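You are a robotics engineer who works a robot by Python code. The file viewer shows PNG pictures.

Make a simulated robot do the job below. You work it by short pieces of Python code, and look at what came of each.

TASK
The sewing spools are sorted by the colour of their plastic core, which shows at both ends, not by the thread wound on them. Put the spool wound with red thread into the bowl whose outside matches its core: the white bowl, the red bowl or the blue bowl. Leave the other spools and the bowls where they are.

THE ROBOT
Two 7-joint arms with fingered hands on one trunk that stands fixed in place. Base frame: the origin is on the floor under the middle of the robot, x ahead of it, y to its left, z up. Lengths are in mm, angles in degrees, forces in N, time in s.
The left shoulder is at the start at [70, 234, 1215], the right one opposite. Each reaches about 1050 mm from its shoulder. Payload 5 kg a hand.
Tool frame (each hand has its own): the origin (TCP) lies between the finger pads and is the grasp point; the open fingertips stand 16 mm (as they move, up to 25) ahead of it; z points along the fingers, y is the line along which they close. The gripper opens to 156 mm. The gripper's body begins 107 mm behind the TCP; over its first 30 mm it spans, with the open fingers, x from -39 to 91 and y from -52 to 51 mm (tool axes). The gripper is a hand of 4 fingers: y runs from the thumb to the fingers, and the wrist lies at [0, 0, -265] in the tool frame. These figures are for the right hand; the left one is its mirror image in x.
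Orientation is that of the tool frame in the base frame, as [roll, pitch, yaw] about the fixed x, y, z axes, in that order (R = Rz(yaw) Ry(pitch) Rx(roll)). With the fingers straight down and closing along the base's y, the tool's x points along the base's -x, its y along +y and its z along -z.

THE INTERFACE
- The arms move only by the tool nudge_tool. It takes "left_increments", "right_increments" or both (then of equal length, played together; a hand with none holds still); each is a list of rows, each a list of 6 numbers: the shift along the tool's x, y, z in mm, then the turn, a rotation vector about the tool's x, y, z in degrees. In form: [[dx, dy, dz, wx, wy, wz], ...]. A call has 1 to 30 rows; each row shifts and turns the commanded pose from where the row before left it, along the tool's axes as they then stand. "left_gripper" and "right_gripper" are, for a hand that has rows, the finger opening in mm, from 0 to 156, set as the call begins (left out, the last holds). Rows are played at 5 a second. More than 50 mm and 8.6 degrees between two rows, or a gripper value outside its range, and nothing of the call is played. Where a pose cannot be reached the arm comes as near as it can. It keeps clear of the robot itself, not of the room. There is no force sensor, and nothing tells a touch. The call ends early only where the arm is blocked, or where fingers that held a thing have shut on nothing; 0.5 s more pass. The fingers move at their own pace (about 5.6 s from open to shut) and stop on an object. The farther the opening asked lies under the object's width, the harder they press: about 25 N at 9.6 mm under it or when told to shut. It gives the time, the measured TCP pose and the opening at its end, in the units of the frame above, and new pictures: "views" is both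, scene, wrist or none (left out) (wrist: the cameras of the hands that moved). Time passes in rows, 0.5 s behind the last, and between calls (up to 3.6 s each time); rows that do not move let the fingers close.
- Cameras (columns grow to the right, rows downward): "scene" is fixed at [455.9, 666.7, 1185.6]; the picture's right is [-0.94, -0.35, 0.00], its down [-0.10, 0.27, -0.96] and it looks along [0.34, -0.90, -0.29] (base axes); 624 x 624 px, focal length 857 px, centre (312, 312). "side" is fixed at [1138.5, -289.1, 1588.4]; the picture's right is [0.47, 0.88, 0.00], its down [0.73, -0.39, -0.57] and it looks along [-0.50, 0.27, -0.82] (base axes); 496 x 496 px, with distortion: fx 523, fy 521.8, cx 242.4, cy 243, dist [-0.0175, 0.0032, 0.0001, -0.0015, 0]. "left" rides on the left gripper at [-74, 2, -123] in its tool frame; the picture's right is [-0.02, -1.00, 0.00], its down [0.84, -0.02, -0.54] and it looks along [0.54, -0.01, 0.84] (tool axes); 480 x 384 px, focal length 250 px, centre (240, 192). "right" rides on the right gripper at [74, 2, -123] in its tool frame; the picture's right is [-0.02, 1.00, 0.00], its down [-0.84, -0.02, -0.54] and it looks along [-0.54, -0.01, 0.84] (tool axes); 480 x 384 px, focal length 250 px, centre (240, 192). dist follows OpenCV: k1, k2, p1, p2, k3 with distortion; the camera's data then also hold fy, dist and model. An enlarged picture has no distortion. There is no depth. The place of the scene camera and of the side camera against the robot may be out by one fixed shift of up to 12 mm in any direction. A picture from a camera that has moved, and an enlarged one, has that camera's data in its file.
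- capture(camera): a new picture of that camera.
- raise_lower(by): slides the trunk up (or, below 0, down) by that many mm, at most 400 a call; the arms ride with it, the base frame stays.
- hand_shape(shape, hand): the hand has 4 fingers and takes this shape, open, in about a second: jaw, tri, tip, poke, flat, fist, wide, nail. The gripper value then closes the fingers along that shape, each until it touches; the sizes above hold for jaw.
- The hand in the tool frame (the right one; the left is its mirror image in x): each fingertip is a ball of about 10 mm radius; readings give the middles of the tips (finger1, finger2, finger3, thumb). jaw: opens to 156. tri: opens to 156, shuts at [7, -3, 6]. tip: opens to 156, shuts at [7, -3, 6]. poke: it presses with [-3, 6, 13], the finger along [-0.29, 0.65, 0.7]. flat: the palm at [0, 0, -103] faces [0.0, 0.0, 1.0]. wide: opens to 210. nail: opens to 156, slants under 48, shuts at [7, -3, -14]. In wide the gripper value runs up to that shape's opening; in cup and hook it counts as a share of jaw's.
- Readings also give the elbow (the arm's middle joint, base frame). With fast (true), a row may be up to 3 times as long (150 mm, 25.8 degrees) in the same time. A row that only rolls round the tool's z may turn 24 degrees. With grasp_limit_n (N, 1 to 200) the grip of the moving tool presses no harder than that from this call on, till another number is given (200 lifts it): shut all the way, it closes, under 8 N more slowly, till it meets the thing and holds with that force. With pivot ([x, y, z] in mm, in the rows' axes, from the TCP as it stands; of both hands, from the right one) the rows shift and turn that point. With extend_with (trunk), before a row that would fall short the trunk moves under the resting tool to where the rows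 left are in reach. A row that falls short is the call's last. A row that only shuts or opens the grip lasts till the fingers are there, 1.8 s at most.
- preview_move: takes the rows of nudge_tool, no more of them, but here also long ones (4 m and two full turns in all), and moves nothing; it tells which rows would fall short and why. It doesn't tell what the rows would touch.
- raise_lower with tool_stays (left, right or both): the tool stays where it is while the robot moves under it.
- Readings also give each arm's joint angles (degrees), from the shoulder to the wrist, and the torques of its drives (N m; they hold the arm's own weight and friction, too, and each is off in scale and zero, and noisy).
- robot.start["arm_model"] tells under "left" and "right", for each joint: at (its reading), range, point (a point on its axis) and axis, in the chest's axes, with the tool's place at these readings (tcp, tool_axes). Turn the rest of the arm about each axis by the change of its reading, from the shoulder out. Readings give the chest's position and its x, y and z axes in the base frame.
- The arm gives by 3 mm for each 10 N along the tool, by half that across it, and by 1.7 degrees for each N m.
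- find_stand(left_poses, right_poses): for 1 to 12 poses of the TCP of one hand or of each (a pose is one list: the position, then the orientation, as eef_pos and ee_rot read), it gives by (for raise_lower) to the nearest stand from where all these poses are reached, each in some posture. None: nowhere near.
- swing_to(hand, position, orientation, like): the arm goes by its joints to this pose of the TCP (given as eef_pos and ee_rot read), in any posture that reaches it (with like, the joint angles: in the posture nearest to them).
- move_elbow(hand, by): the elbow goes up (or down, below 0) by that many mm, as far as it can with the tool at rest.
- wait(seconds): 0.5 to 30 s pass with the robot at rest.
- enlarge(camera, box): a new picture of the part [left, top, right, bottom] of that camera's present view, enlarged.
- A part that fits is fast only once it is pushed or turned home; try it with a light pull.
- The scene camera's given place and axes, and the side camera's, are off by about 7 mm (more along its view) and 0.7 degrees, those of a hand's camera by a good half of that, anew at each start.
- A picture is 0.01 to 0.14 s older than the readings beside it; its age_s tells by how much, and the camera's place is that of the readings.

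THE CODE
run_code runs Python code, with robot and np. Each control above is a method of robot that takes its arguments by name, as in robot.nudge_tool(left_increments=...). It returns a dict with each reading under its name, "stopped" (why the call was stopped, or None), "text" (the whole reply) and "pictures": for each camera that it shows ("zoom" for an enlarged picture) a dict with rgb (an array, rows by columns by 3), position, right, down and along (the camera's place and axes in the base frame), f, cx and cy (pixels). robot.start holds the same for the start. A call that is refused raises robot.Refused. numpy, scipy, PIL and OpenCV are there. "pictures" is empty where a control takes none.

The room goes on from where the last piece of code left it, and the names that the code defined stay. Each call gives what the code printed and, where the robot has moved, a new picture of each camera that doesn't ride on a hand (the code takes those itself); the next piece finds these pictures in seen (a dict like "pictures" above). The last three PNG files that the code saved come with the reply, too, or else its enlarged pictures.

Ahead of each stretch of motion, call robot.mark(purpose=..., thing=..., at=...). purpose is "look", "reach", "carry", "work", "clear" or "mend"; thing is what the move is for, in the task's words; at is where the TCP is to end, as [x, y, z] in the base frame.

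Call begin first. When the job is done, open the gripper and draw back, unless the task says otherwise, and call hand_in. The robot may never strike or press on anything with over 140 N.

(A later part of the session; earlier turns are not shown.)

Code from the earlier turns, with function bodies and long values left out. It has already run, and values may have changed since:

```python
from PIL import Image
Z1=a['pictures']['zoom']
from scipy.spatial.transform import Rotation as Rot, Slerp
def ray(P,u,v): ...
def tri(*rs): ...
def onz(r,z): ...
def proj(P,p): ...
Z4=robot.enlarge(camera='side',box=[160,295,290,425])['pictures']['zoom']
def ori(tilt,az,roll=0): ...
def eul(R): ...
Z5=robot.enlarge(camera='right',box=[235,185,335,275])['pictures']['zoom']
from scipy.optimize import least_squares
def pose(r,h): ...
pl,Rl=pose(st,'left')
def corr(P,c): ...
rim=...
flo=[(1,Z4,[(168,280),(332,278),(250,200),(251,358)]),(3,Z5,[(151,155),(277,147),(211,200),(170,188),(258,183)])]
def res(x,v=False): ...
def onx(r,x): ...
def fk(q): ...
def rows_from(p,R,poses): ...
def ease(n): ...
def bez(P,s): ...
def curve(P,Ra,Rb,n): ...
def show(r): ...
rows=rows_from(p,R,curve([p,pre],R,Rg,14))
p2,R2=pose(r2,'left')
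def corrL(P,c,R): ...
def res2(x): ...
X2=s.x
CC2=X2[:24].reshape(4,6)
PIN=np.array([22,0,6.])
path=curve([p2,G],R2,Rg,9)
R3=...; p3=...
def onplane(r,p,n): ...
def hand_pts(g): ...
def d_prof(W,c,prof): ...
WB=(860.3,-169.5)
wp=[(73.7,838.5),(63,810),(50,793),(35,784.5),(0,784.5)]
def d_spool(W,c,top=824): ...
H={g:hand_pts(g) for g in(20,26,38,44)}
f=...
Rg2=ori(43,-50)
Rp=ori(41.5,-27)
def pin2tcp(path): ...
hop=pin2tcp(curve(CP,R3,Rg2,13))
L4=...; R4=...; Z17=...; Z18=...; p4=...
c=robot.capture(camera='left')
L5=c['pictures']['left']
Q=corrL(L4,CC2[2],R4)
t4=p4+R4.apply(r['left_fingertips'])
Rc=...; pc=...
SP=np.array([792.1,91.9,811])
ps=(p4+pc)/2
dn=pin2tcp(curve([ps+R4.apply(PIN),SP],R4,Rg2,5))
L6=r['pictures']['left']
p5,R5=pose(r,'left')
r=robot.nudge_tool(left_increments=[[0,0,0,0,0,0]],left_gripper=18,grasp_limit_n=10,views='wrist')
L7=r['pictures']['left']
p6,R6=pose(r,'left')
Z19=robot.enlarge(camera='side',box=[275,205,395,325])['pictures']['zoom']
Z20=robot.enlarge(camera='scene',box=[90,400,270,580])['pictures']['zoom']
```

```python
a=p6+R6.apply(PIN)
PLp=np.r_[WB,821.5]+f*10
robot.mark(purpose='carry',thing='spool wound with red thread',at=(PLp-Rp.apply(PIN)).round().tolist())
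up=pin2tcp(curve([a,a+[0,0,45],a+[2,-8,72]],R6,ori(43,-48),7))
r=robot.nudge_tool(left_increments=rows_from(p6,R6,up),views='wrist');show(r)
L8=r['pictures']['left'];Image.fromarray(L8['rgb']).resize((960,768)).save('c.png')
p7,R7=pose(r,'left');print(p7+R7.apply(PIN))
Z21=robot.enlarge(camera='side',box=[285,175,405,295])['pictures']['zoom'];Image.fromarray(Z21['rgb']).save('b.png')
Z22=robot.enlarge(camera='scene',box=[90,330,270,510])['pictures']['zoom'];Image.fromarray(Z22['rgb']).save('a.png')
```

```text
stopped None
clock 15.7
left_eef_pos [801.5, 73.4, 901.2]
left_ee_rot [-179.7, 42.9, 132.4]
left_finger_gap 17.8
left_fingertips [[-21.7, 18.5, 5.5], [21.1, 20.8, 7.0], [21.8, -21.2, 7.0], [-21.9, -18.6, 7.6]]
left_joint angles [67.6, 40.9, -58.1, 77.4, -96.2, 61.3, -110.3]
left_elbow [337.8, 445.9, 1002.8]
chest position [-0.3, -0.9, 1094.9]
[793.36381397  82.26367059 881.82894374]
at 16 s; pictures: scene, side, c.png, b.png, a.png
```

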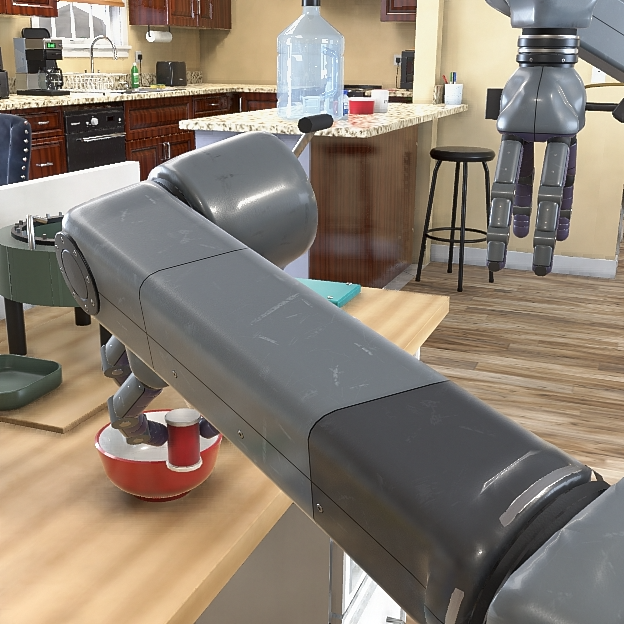

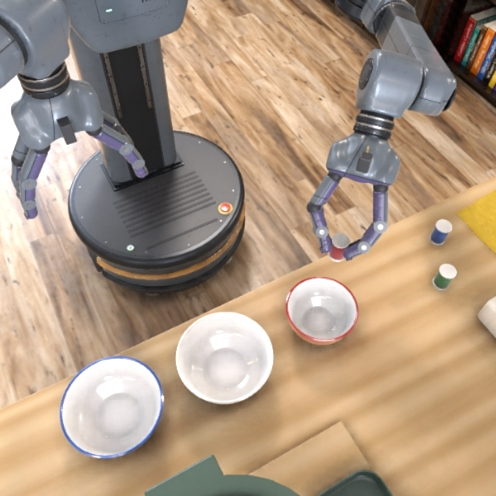

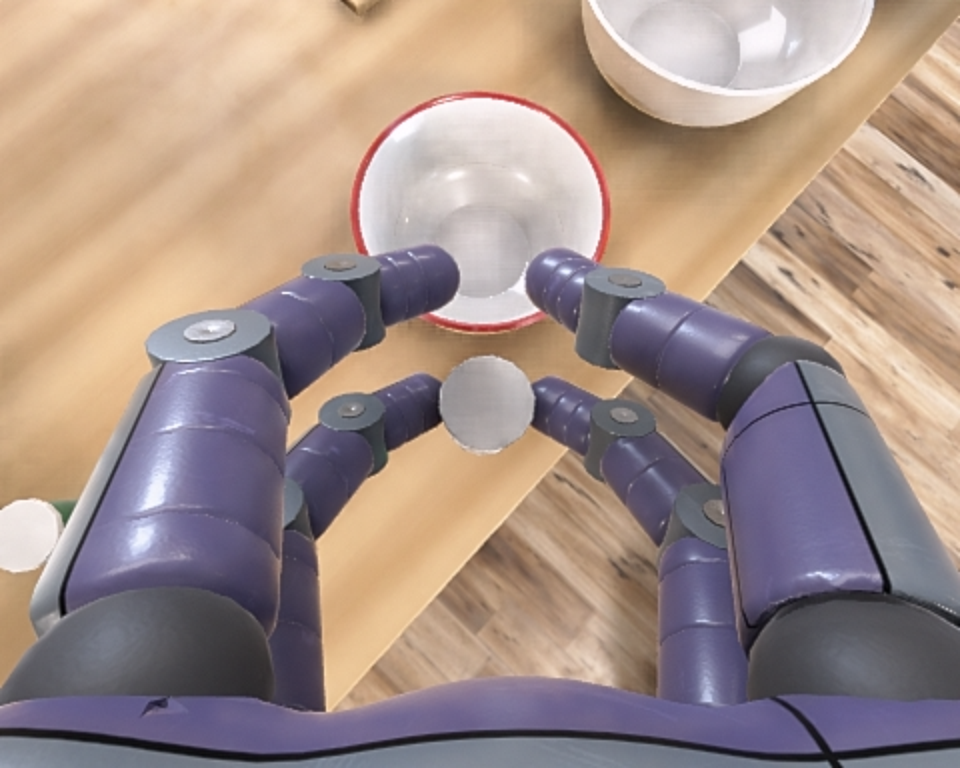

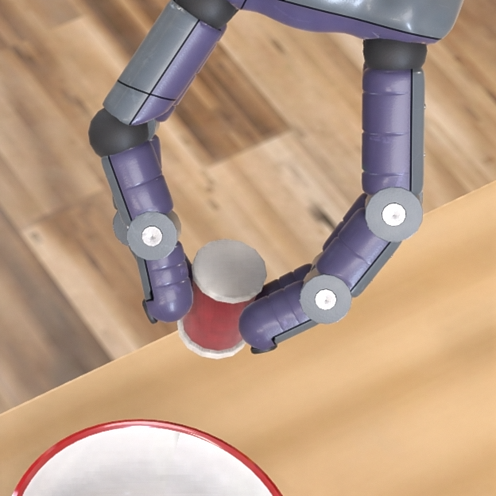

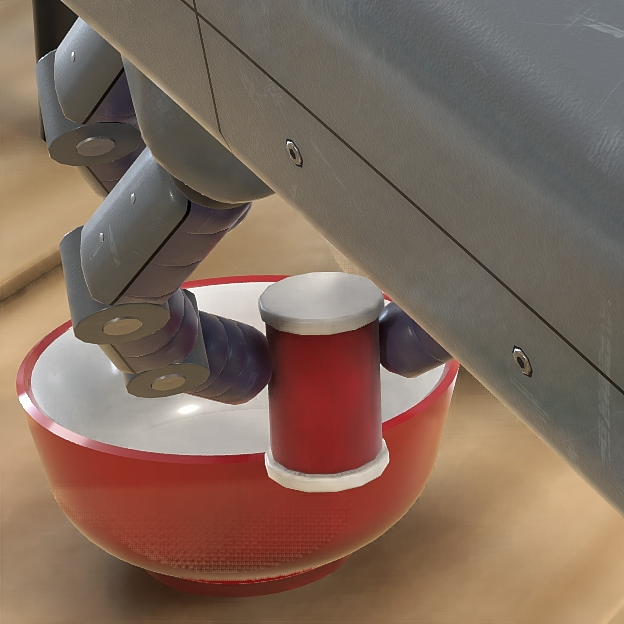

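```python
a=p7+R7.apply(PIN);b=np.r_[PLp[:2],880]-f*8
cr=pin2tcp(curve([a,a+[12,-45,34],b+[-15,50,36],b],R7,Rp,15))
pv=robot.preview_move(left_increments=rows_from(p7,R7,cr+pin2tcp([(PLp,Rp)])));print(pv['text'])
if pv['text'].startswith('every row'):
    robot.mark(purpose='carry',thing='spool wound with red thread',at=(PLp-Rp.apply(PIN)).round().tolist())
    r=robot.nudge_tool(left_increments=rows_from(p7,R7,cr),views='wrist');show(r)
    L9=r['pictures']['left'];Image.fromarray(L9['rgb']).resize((960,768)).save('c.png')
    p8,R8=pose(r,'left');print(p8+R8.apply(PIN),b)
    Z23=robot.enlarge(camera='side',box=[150,260,310,420])['pictures']['zoom'];Image.fromarray(Z23['rgb']).save('b.png')
    Z24=robot.enlarge(camera='scene',box=[150,260,330,440])['pictures']['zoom'];Image.fromarray(Z24['rgb']).save('a.png')
```

```text
every row is in reach
left fingertips at the last pose, as now bent (base frame): [[907.0, -171.0, 851.0], [879.0, -154.0, 821.0], [860.0, -192.0, 821.0], [890.0, -205.0, 850.0]]
stopped None
clock 19.3
left_eef_pos [872.2, -174.2, 900.7]
left_ee_rot [179.6, 41.4, 152.7]
left_finger_gap 17.7
left_fingertips [[-21.7, 18.5, 5.5], [21.1, 20.8, 7.0], [21.8, -21.2, 7.0], [-21.9, -18.6, 7.6]]
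left_joint angles [82.3, 0.7, -69.4, 44.3, -121.0, 58.4, -74.2]
left_elbow [419.7, 207.5, 1060.5]
chest position [-0.3, -1.0, 1094.9]
[ 861.0806888  -168.41375762  881.65058222] [ 862.08201305 -170.407981    880.        ]
at 19 s; pictures: scene, side, c.png, b.png, a.png
```

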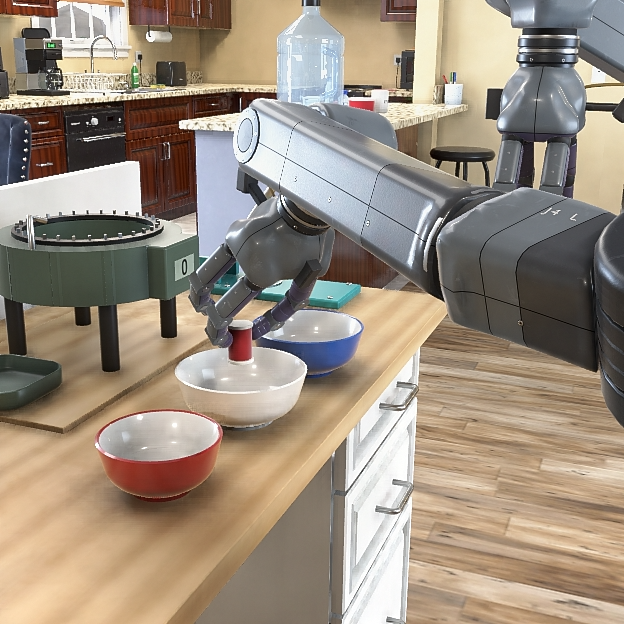

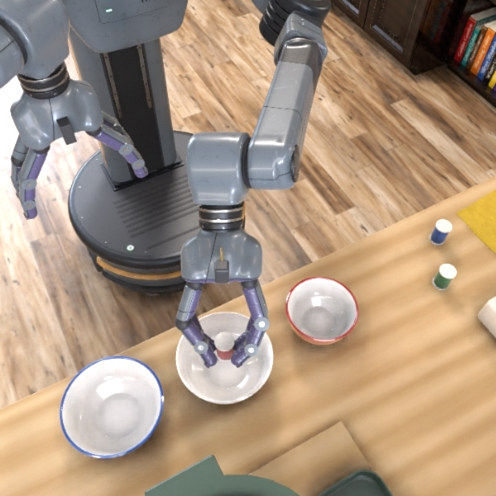

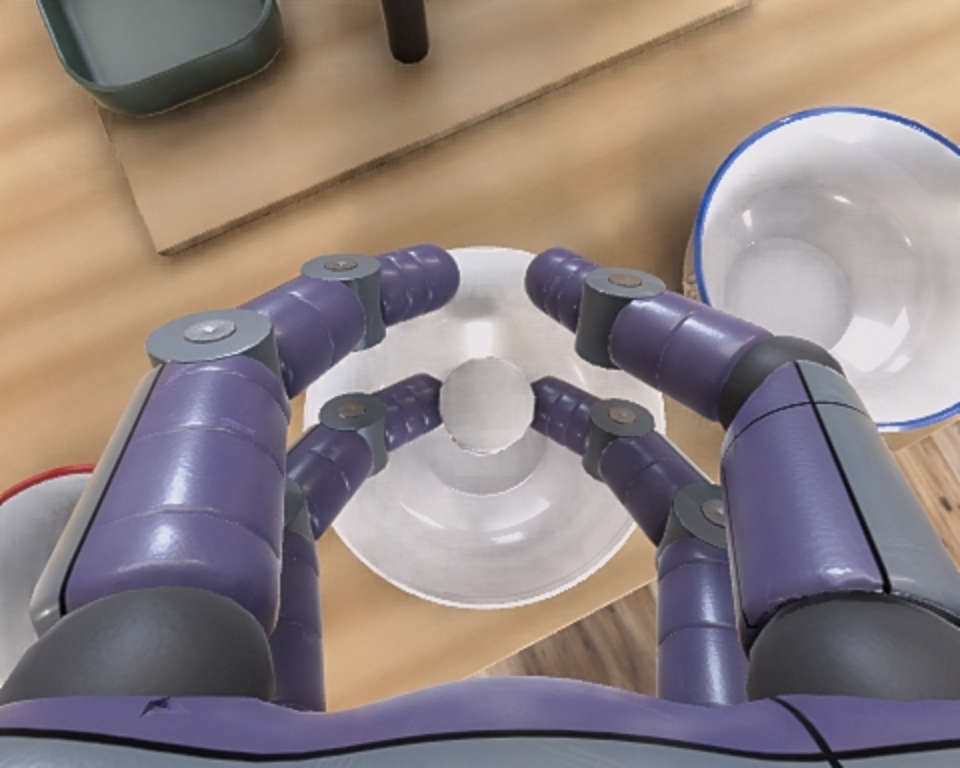

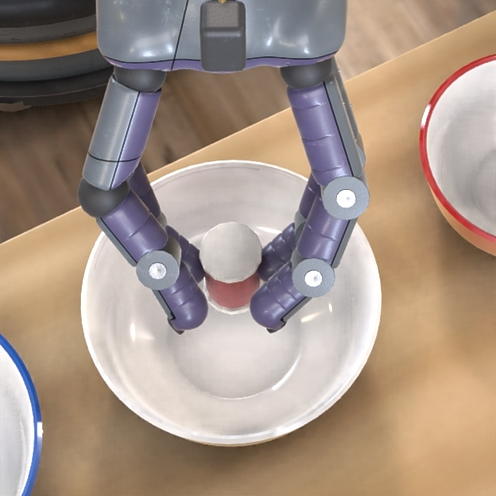

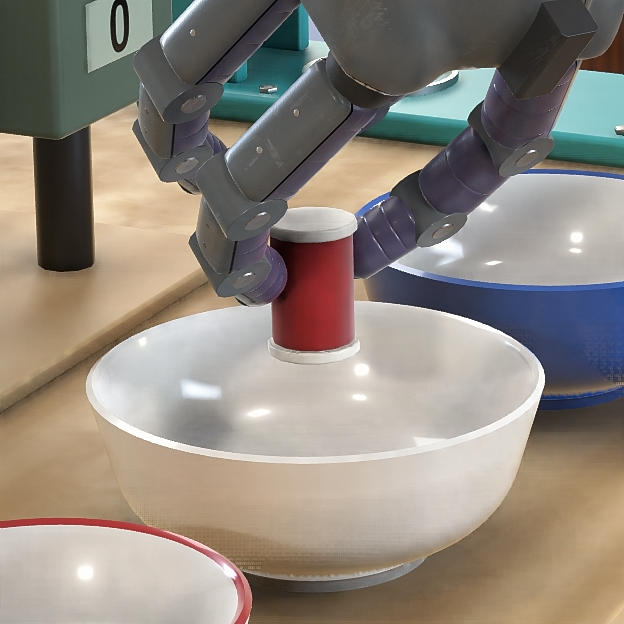

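```python
A=corr(Z24,CC2[0]);B=corr(Z23,CC2[1]);Q=corrL(L9,CC2[2],R8)
print('spool top',tri(ray(A,313,219),ray(B,231.5,252)))
def circ(E):
    s=least_squares(lambda c:np.hypot(E[:,0]-c[0],E[:,1]-c[1])-c[2],[860,-169,70]);return s.x.round(1)
print('rim hand',circ(np.array([onz(ray(Q,u/2,v/2),839.7) for u,v in [(487,246),(487,609),(303,420),(666,425),(360,562),(610,562)]])))
print('rim side',circ(np.array([onz(ray(B,u,v),839.7) for u,v in [(81,302),(381,298),(230,160),(235,445)]])))
print('rim scene',circ(np.array([onz(ray(A,u,v),839.7) for u,v in [(86,386),(546,377),(380,303),(310,463)]])))
# near wall foot of the floor in the hand camera
for z in (782,786,790):
    print(z,[round(np.linalg.norm(onz(ray(Q,u/2,v/2),z)[:2]-WB),1) for u,v in [(487,494),(440,474),(533,474)]],
      circ(np.array([onz(ray(corr(Z4,CC2[1]),u,v),z) for u,v in flo[0][2]])),circ(np.array([onz(ray(corr(Z5,CC2[3]),u,v),z) for u,v in flo[1][2]])))
print('rim right',circ(np.array([onz(ray(corr(Z5,CC2[3]),u,v),839.7) for u,v in rim[2][2]])))
A1=corr(Z1,CC2[0]);o,d=ray(A1,305,528);c=X2[24:26];t=((c-o[:2])@d[:2]/np.linalg.norm(d[:2])-14.3)/np.linalg.norm(d[:2]);print('table z',(o+d*t)[2])
```

```text
spool top (array([ 861.3, -168.9,  893.6]), [np.float64(1.0), np.float64(1.0)])
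rim hand [ 862.  -170.3   75.8]
rim side [ 860.7 -169.7   75.4]
rim scene [ 859.6 -169.7   75. ]
782 [np.float64(33.1), np.float64(31.9), np.float64(34.8)] [ 858.6 -168.7   35.6] [ 863.6 -168.2   34.9]
786 [np.float64(32.8), np.float64(31.6), np.float64(34.4)] [ 860.1 -169.3   35.4] [ 860.3 -168.9   34.6]
790 [np.float64(32.5), np.float64(31.4), np.float64(33.9)] [ 861.5 -170.    35.2] [ 857.  -169.6   34.3]
rim right [ 860.5 -169.6   74.9]
table z 779.471246062812
at 19 s; pictures: none, as the robot has not moved
```

```python
PLp=np.r_[860.6,-169.7,819.5]+f*10
a=p8+R8.apply(PIN);Rp=ori(42,-27)
dn=pin2tcp(curve([a,PLp+[0,0,25],PLp],R8,Rp,9))
print([round(d_prof(p+R.apply(H[20]),WB,wp),1) for p,R in dn])
robot.mark(purpose='carry',thing='spool wound with red thread',at=dn[-1][0].round().tolist())
r=robot.nudge_tool(left_increments=rows_from(p8,R8,dn),views='wrist');show(r)
L10=r['pictures']['left'];Image.fromarray(L10['rgb']).resize((960,768)).save('c.png')
p9,R9=pose(r,'left');print(p9+R9.apply(PIN),PLp)
Z25=robot.enlarge(camera='side',box=[170,305,280,415])['pictures']['zoom'];Image.fromarray(Z25['rgb']).resize((992,992),Image.LANCZOS).save('b.png')
Z26=robot.enlarge(camera='scene',box=[150,260,330,440])['pictures']['zoom'];Image.fromarray(Z26['rgb']).save('a.png')
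```

```text
[np.float64(45.2), np.float64(40.5), np.float64(34.2), np.float64(27.4), np.float64(21.8), np.float64(18.5), np.float64(14.8), np.float64(10.2), np.float64(8.2)]
stopped None
clock 21.6
left_eef_pos [881.1, -180.5, 837.4]
left_ee_rot [179.7, 42.2, 152.7]
left_finger_gap 17.7
left_fingertips [[-21.7, 18.5, 5.5], [21.1, 20.8, 7.0], [21.8, -21.2, 7.0], [-21.9, -18.6, 7.6]]
left_joint angles [78.5, -1.6, -71.1, 39.7, -122.3, 52.0, -75.0]
left_elbow [417.8, 190.8, 1039.3]
chest position [-0.3, -1.0, 1094.9]
[ 870.21335662 -174.84563079  818.17738039] [ 869.51006524 -174.239905    819.5       ]
at 22 s; pictures: scene, side, c.png, b.png, a.png
```

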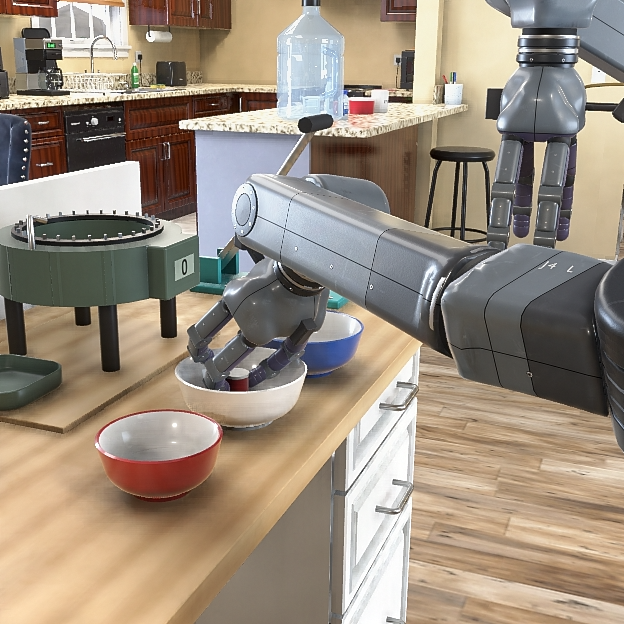

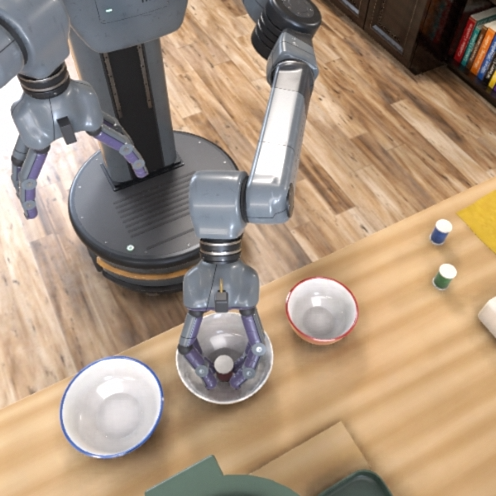

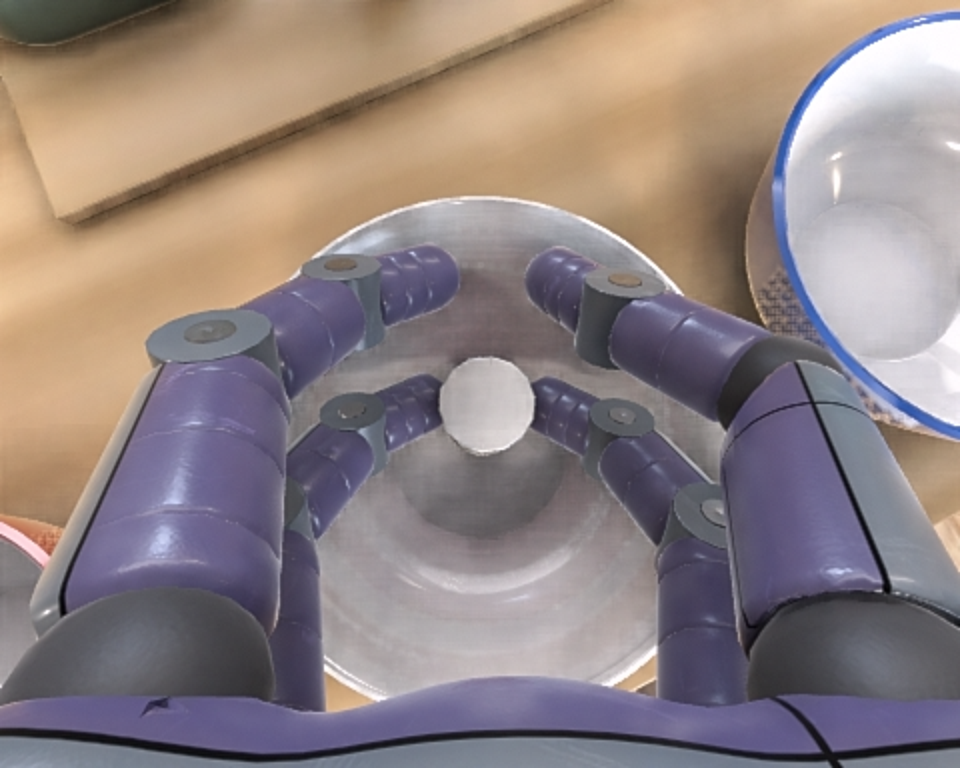

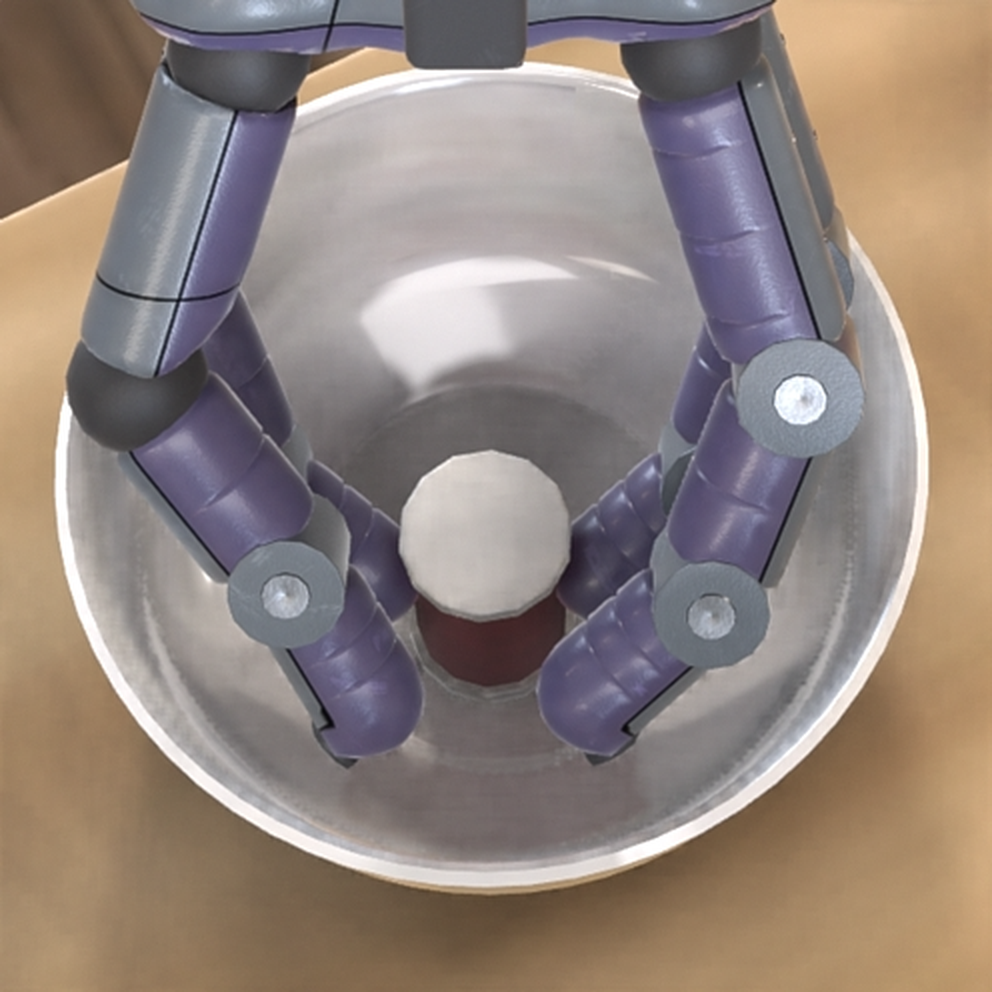

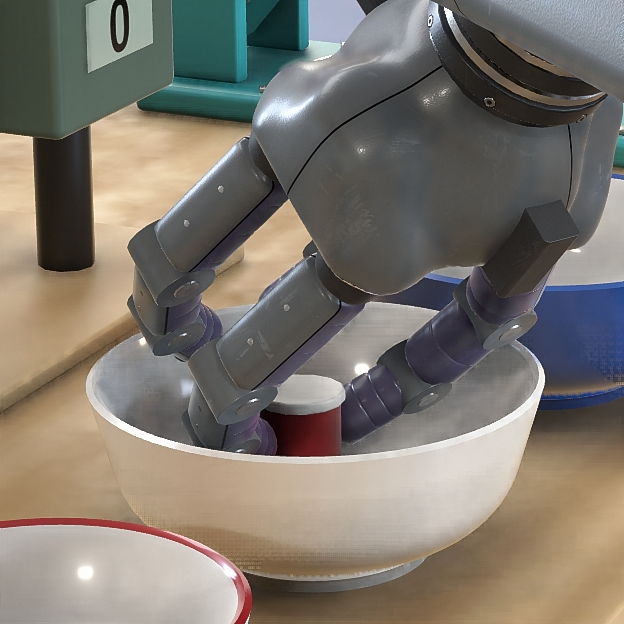

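```python
a=p9+R9.apply(PIN);end=a+[0,0,135]-f*115
robot.mark(purpose='clear',thing='spool wound with red thread',at=(end-R9.apply(PIN)).round().tolist())
r=robot.nudge_tool(left_increments=[[0,0,0,0,0,0]],left_gripper=37,views='wrist');show(r)
Image.fromarray(r['pictures']['left']['rgb']).resize((960,768)).save('c.png')
p10,R10=pose(r,'left')
Z26=robot.enlarge(camera='scene',box=[150,260,330,440])['pictures']['zoom'];Image.fromarray(Z26['rgb']).save('a.png')
```

```text
stopped None
clock 22.7
left_eef_pos [881.1, -180.6, 837.0]
left_ee_rot [179.7, 42.2, 152.7]
left_finger_gap 34.4
left_fingertips [[-21.6, 27.7, 7.6], [21.8, 21.2, 4.0], [21.9, -20.8, 4.1], [-21.9, -27.8, 6.7]]
left_joint angles [78.5, -1.6, -71.1, 39.7, -122.3, 52.0, -75.1]
left_elbow [414.8, 193.8, 1036.5]
chest position [-0.3, -1.0, 1094.9]
at 23 s; pictures: scene, side, c.png, a.png
```

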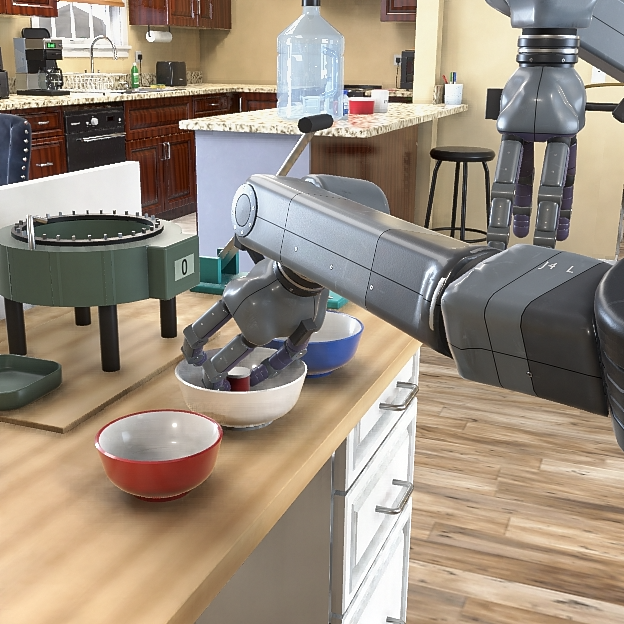

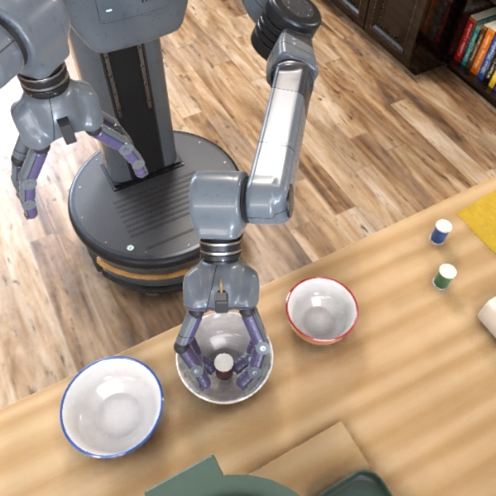

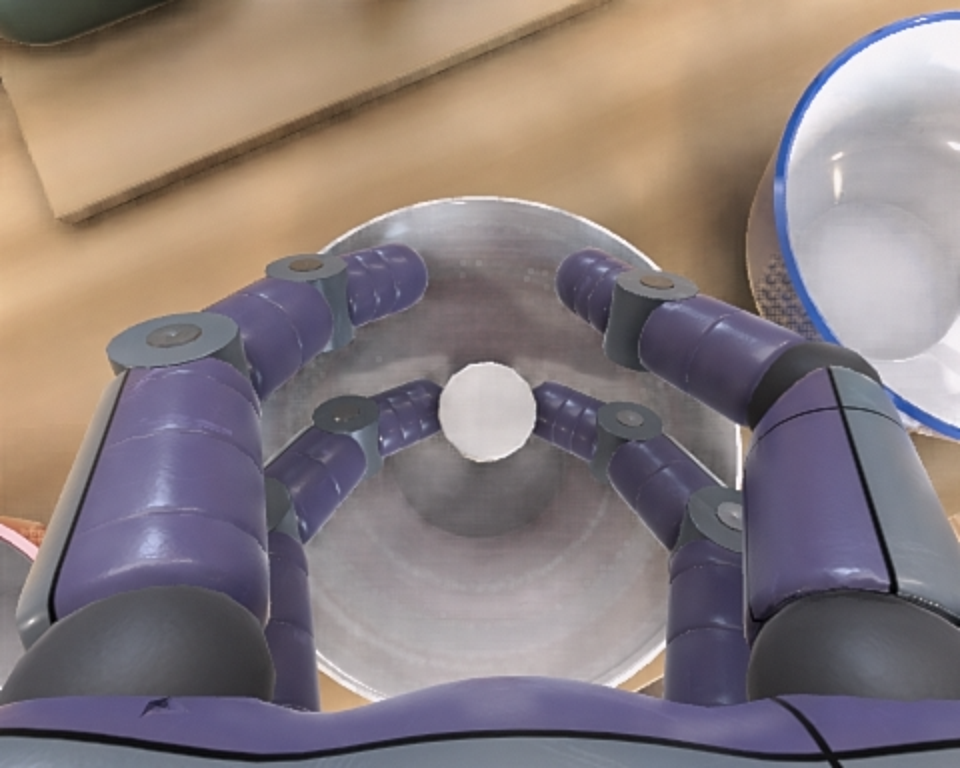

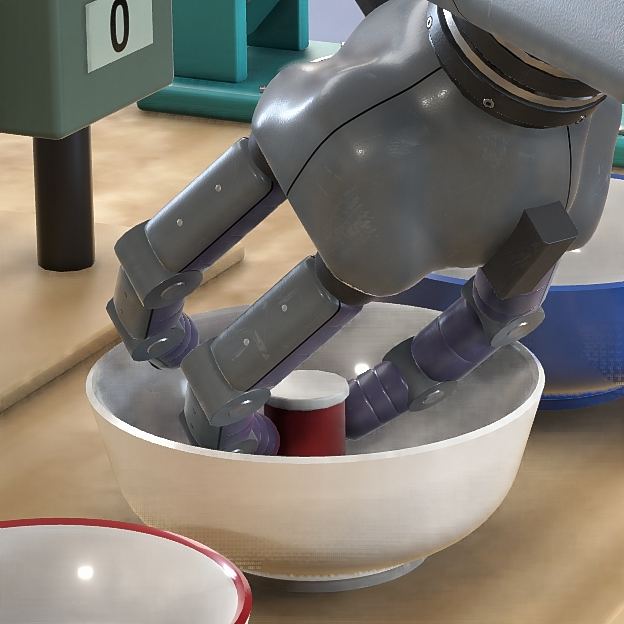

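```python
c=robot.capture(camera='left');Image.fromarray(c['pictures']['left']['rgb']).resize((960,768)).save('c.png');print(c.keys())
Z25=robot.enlarge(camera='side',box=[170,305,280,415])['pictures']['zoom'];Image.fromarray(Z25['rgb']).resize((992,992),Image.LANCZOS).save('b.png')
RR=robot.capture(camera='right')['pictures']['right'];u,v=proj(RR,[855,-168,840]);print(u,v)
Z27=robot.enlarge(camera='right',box=[int(u-60),int(min(v-48,288)),int(u+60),int(min(v+48,384))])['pictures']['zoom'];Image.fromarray(Z27['rgb']).rotate(180).resize((960,768),Image.LANCZOS).save('a.png')
```

```text
dict_keys(['stopped', 'text', 'taken', 'pictures'])
294.46175204555874 279.7456567876857
at 23 s; pictures: c.png, b.png, a.png
```

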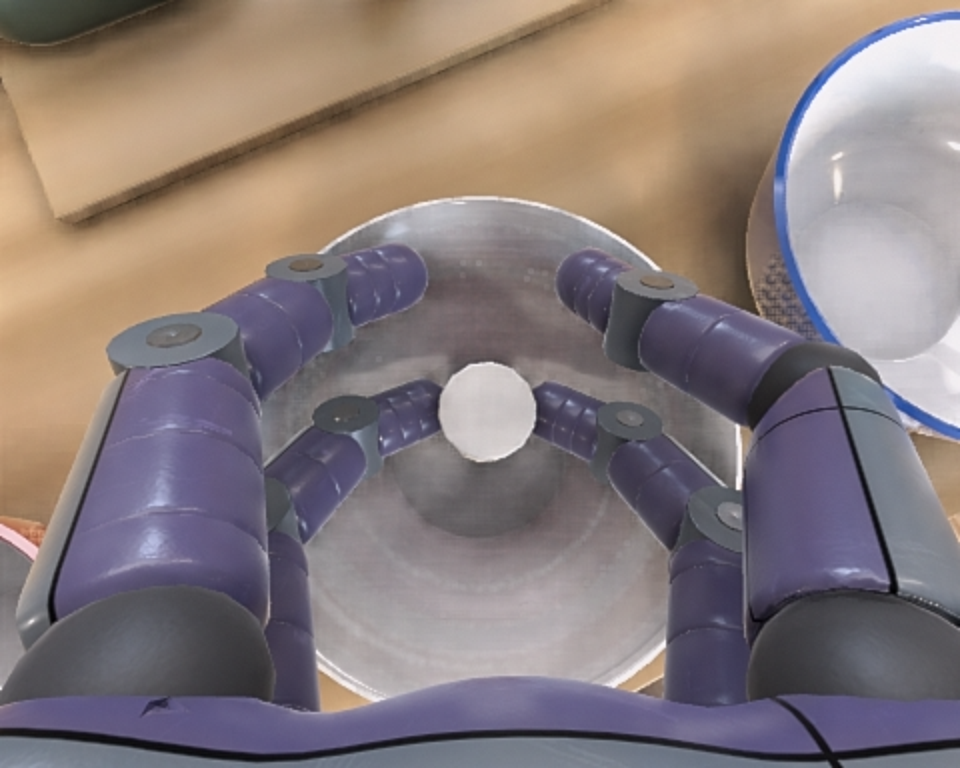

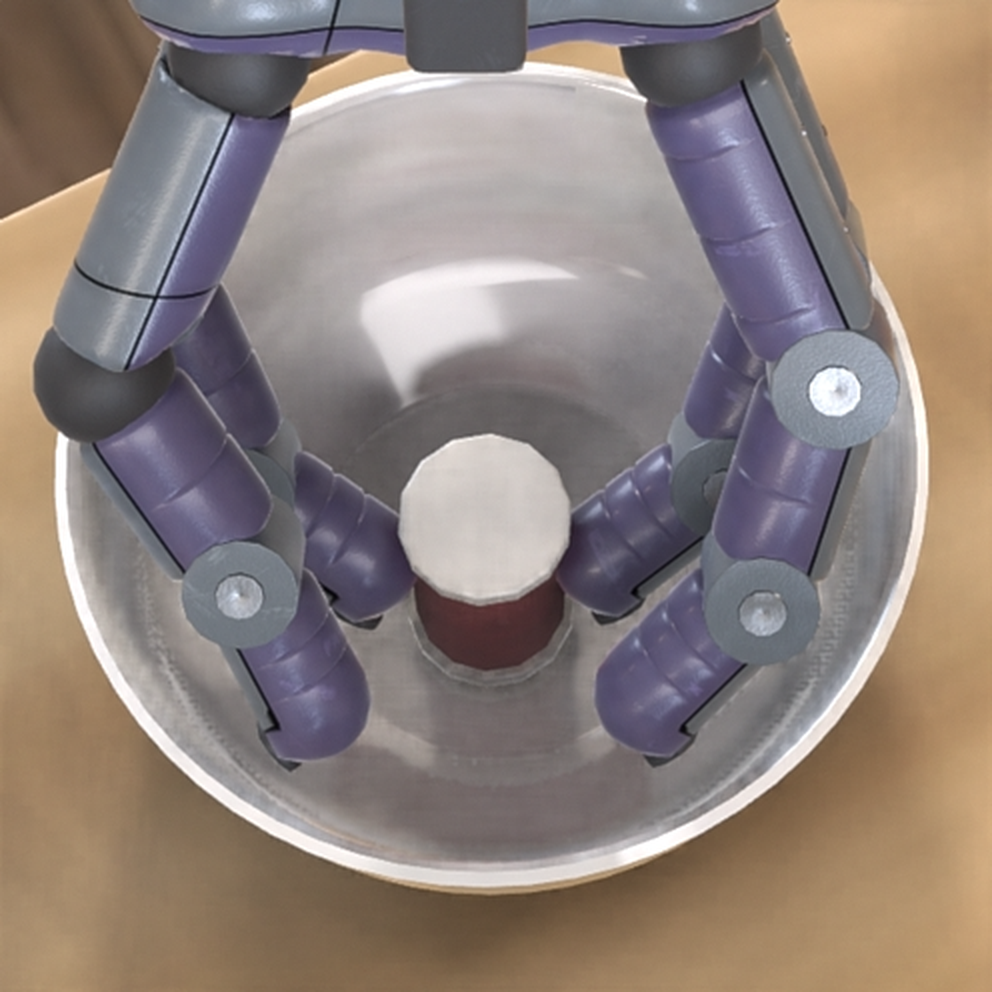

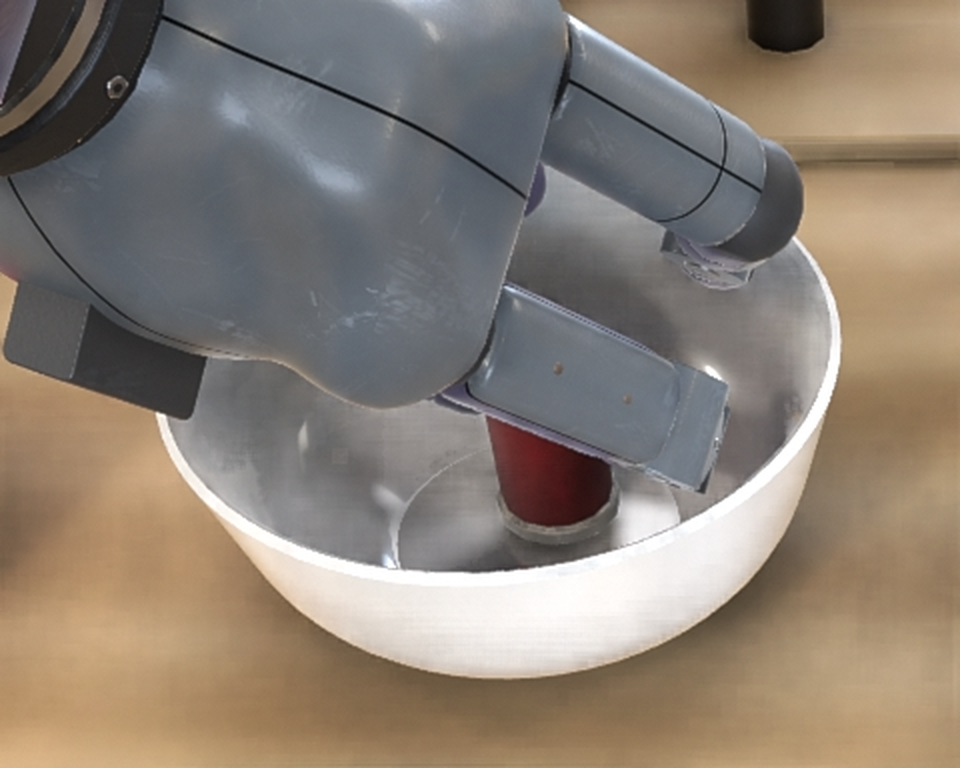

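```python
print([(g,round(d_prof(p10+R10.apply(hand_pts(g)),WB,wp),1)) for g in(37,43,48,54,60)])
r=robot.nudge_tool(left_increments=[[0,0,0,0,0,0]]*2,left_gripper=43,views='wrist');show(r)
Image.fromarray(r['pictures']['left']['rgb']).resize((960,768)).save('c.png')
p10,R10=pose(r,'left')
Z27=robot.enlarge(camera='right',box=[234,231,354,327])['pictures']['zoom'];Image.fromarray(Z27['rgb']).rotate(180).resize((960,768),Image.LANCZOS).save('a.png')
```

```text
[(37, np.float64(4.7)), (43, np.float64(3.9)), (48, np.float64(2.3)), (54, np.float64(0.2)), (60, np.float64(-1.1))]
stopped None
clock 24.4
left_eef_pos [881.2, -180.5, 837.1]
left_ee_rot [179.7, 42.2, 152.7]
left_finger_gap 41.1
left_fingertips [[-21.9, 31.4, 7.5], [21.8, 29.4, 5.5], [22.0, -30.4, 5.2], [-22.6, -31.2, 7.2]]
left_joint angles [78.5, -1.6, -71.1, 39.7, -122.3, 52.0, -75.1]
left_elbow [417.6, 195.4, 1036.0]
chest position [-0.3, -1.0, 1094.9]
at 24 s; pictures: scene, side, c.png, a.png
```

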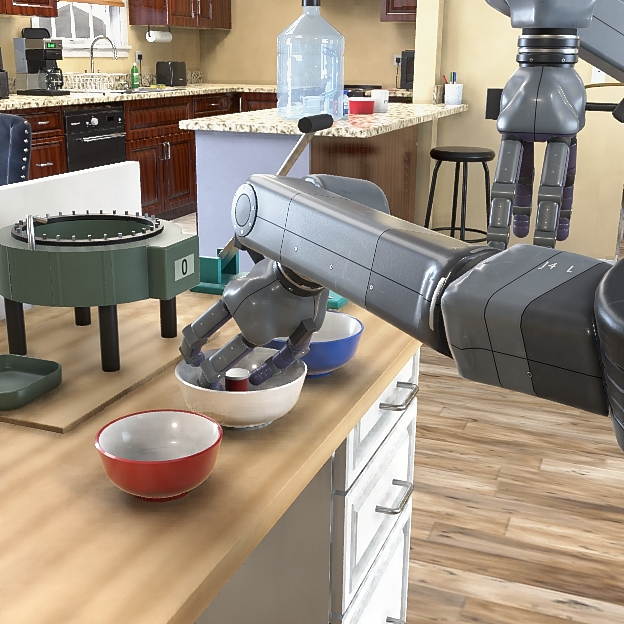

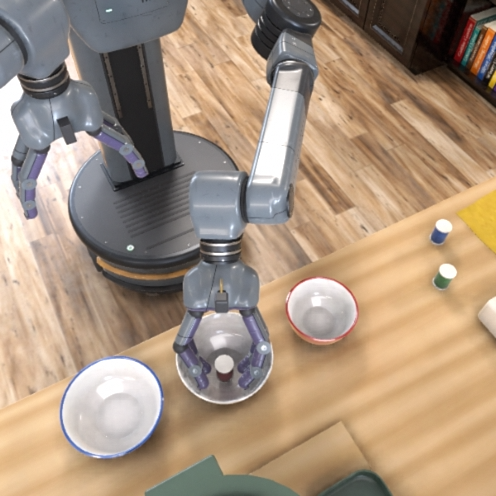

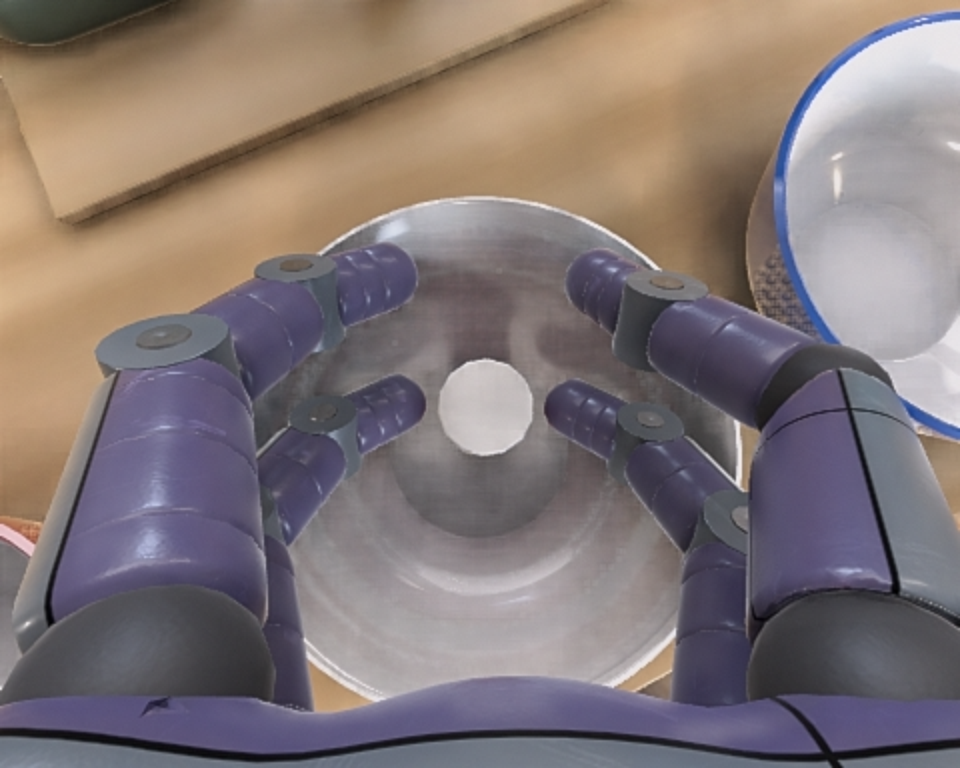

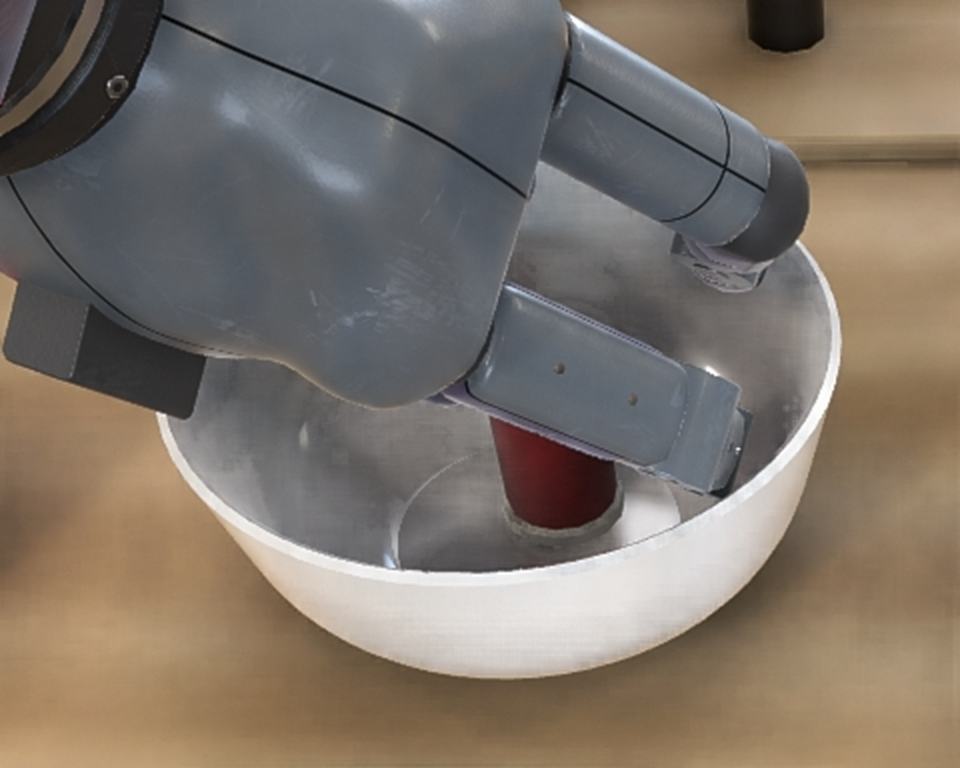

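```python
endp=p10+[-100,95,125]
full=curve([p10,p10+[0,0,105],endp],R10,ori(42,-23),15)
k=next(i for i,(p,R) in enumerate(full) if p[2]>p10[2]+45)+1
rw=rows_from(p10,R10,full)
print(k,[round(d_prof(p+R.apply(H[44]),WB,wp),1) for p,R in full]);pv=robot.preview_move(left_increments=rw);print(pv['text'])
if pv['text'].startswith('every row'):
    robot.mark(purpose='clear',thing='spool wound with red thread',at=endp.round().tolist())
    r=robot.nudge_tool(left_increments=rw[:k])
    if r['stopped'] is None:r=robot.nudge_tool(left_increments=rw[k:],left_gripper=100,views='wrist')
    show(r)
    Z28=robot.enlarge(camera='side',box=[170,305,280,415])['pictures']['zoom'];Image.fromarray(Z28['rgb']).save('b.png')
    Z29=robot.enlarge(camera='scene',box=[160,300,320,460])['pictures']['zoom'];Image.fromarray(Z29['rgb']).save('a.png')
    Image.fromarray(robot.enlarge(camera='side',box=[355,195,475,315])['pictures']['zoom']['rgb']).save('c.png')
```

```text
5 [np.float64(4.8), np.float64(7.4), np.float64(11.5), np.float64(19.3), np.float64(31.9), np.float64(45.8), np.float64(56.4), np.float64(63.7), np.float64(71.3), np.float64(78.9), np.float64(83.6), np.float64(88.9), np.float64(93.8), np.float64(97.3), np.float64(98.6)]
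every row is in reach
left fingertips at the last pose, as now bent (base frame): [[813.0, -65.0, 972.0], [781.0, -53.0, 943.0], [758.0, -108.0, 943.0], [788.0, -122.0, 972.0]]
stopped None
clock 28.1
left_eef_pos [780.6, -86.7, 962.8]
left_ee_rot [-179.6, 42.2, 157.2]
left_finger_gap 98.5
left_fingertips [[-22.2, 59.0, 5.4], [22.0, 58.5, 6.3], [21.8, -58.1, 6.1], [-21.7, -59.4, 6.1]]
left_joint angles [83.1, 22.7, -69.0, 80.3, -121.6, 70.5, -57.4]
left_elbow [403.1, 342.0, 1065.7]
chest position [0.5, 0.3, 1094.5]
at 28 s; pictures: scene, side, b.png, a.png, c.png
```

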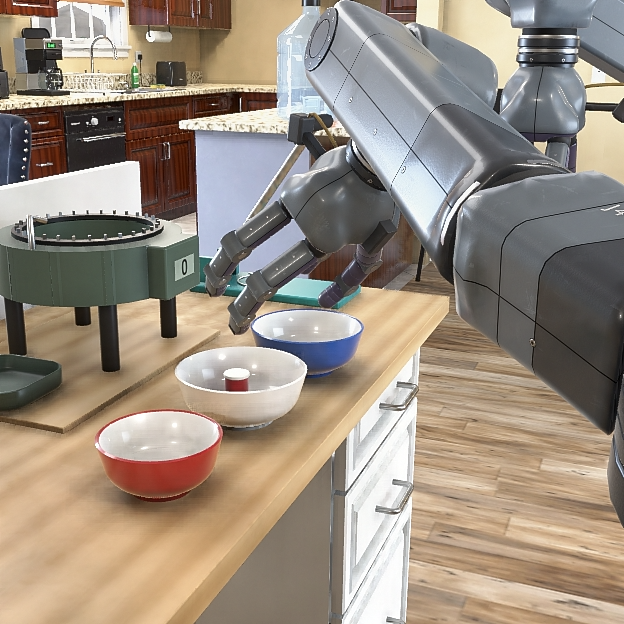

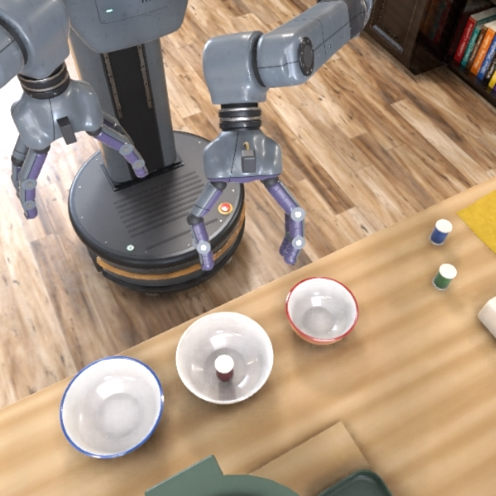

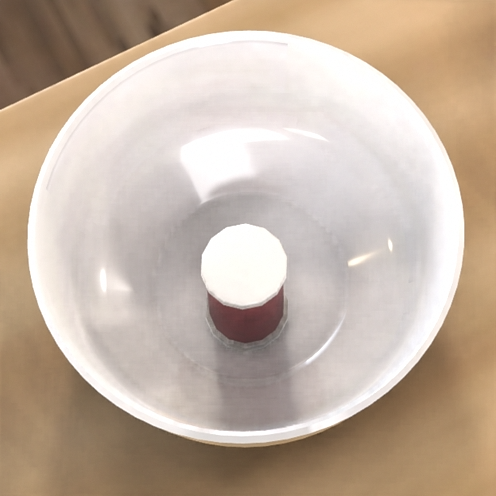

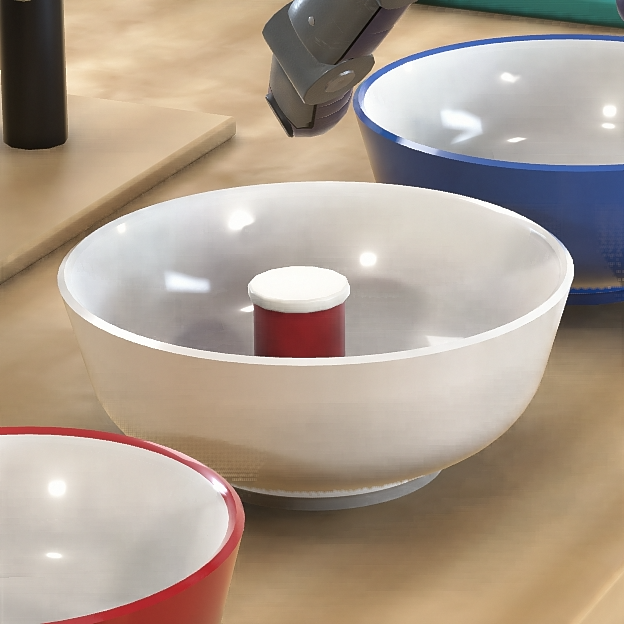

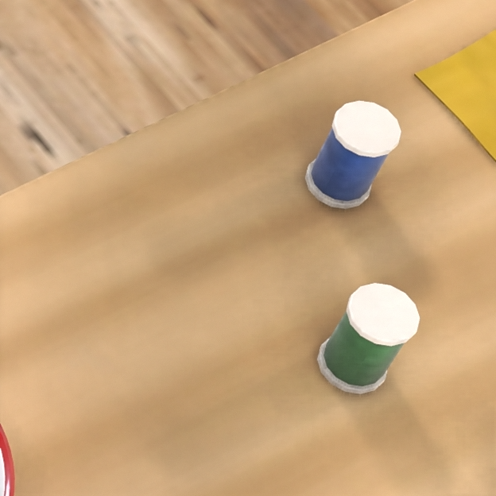

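Request:
hand_in()

```text
Handed in.
```

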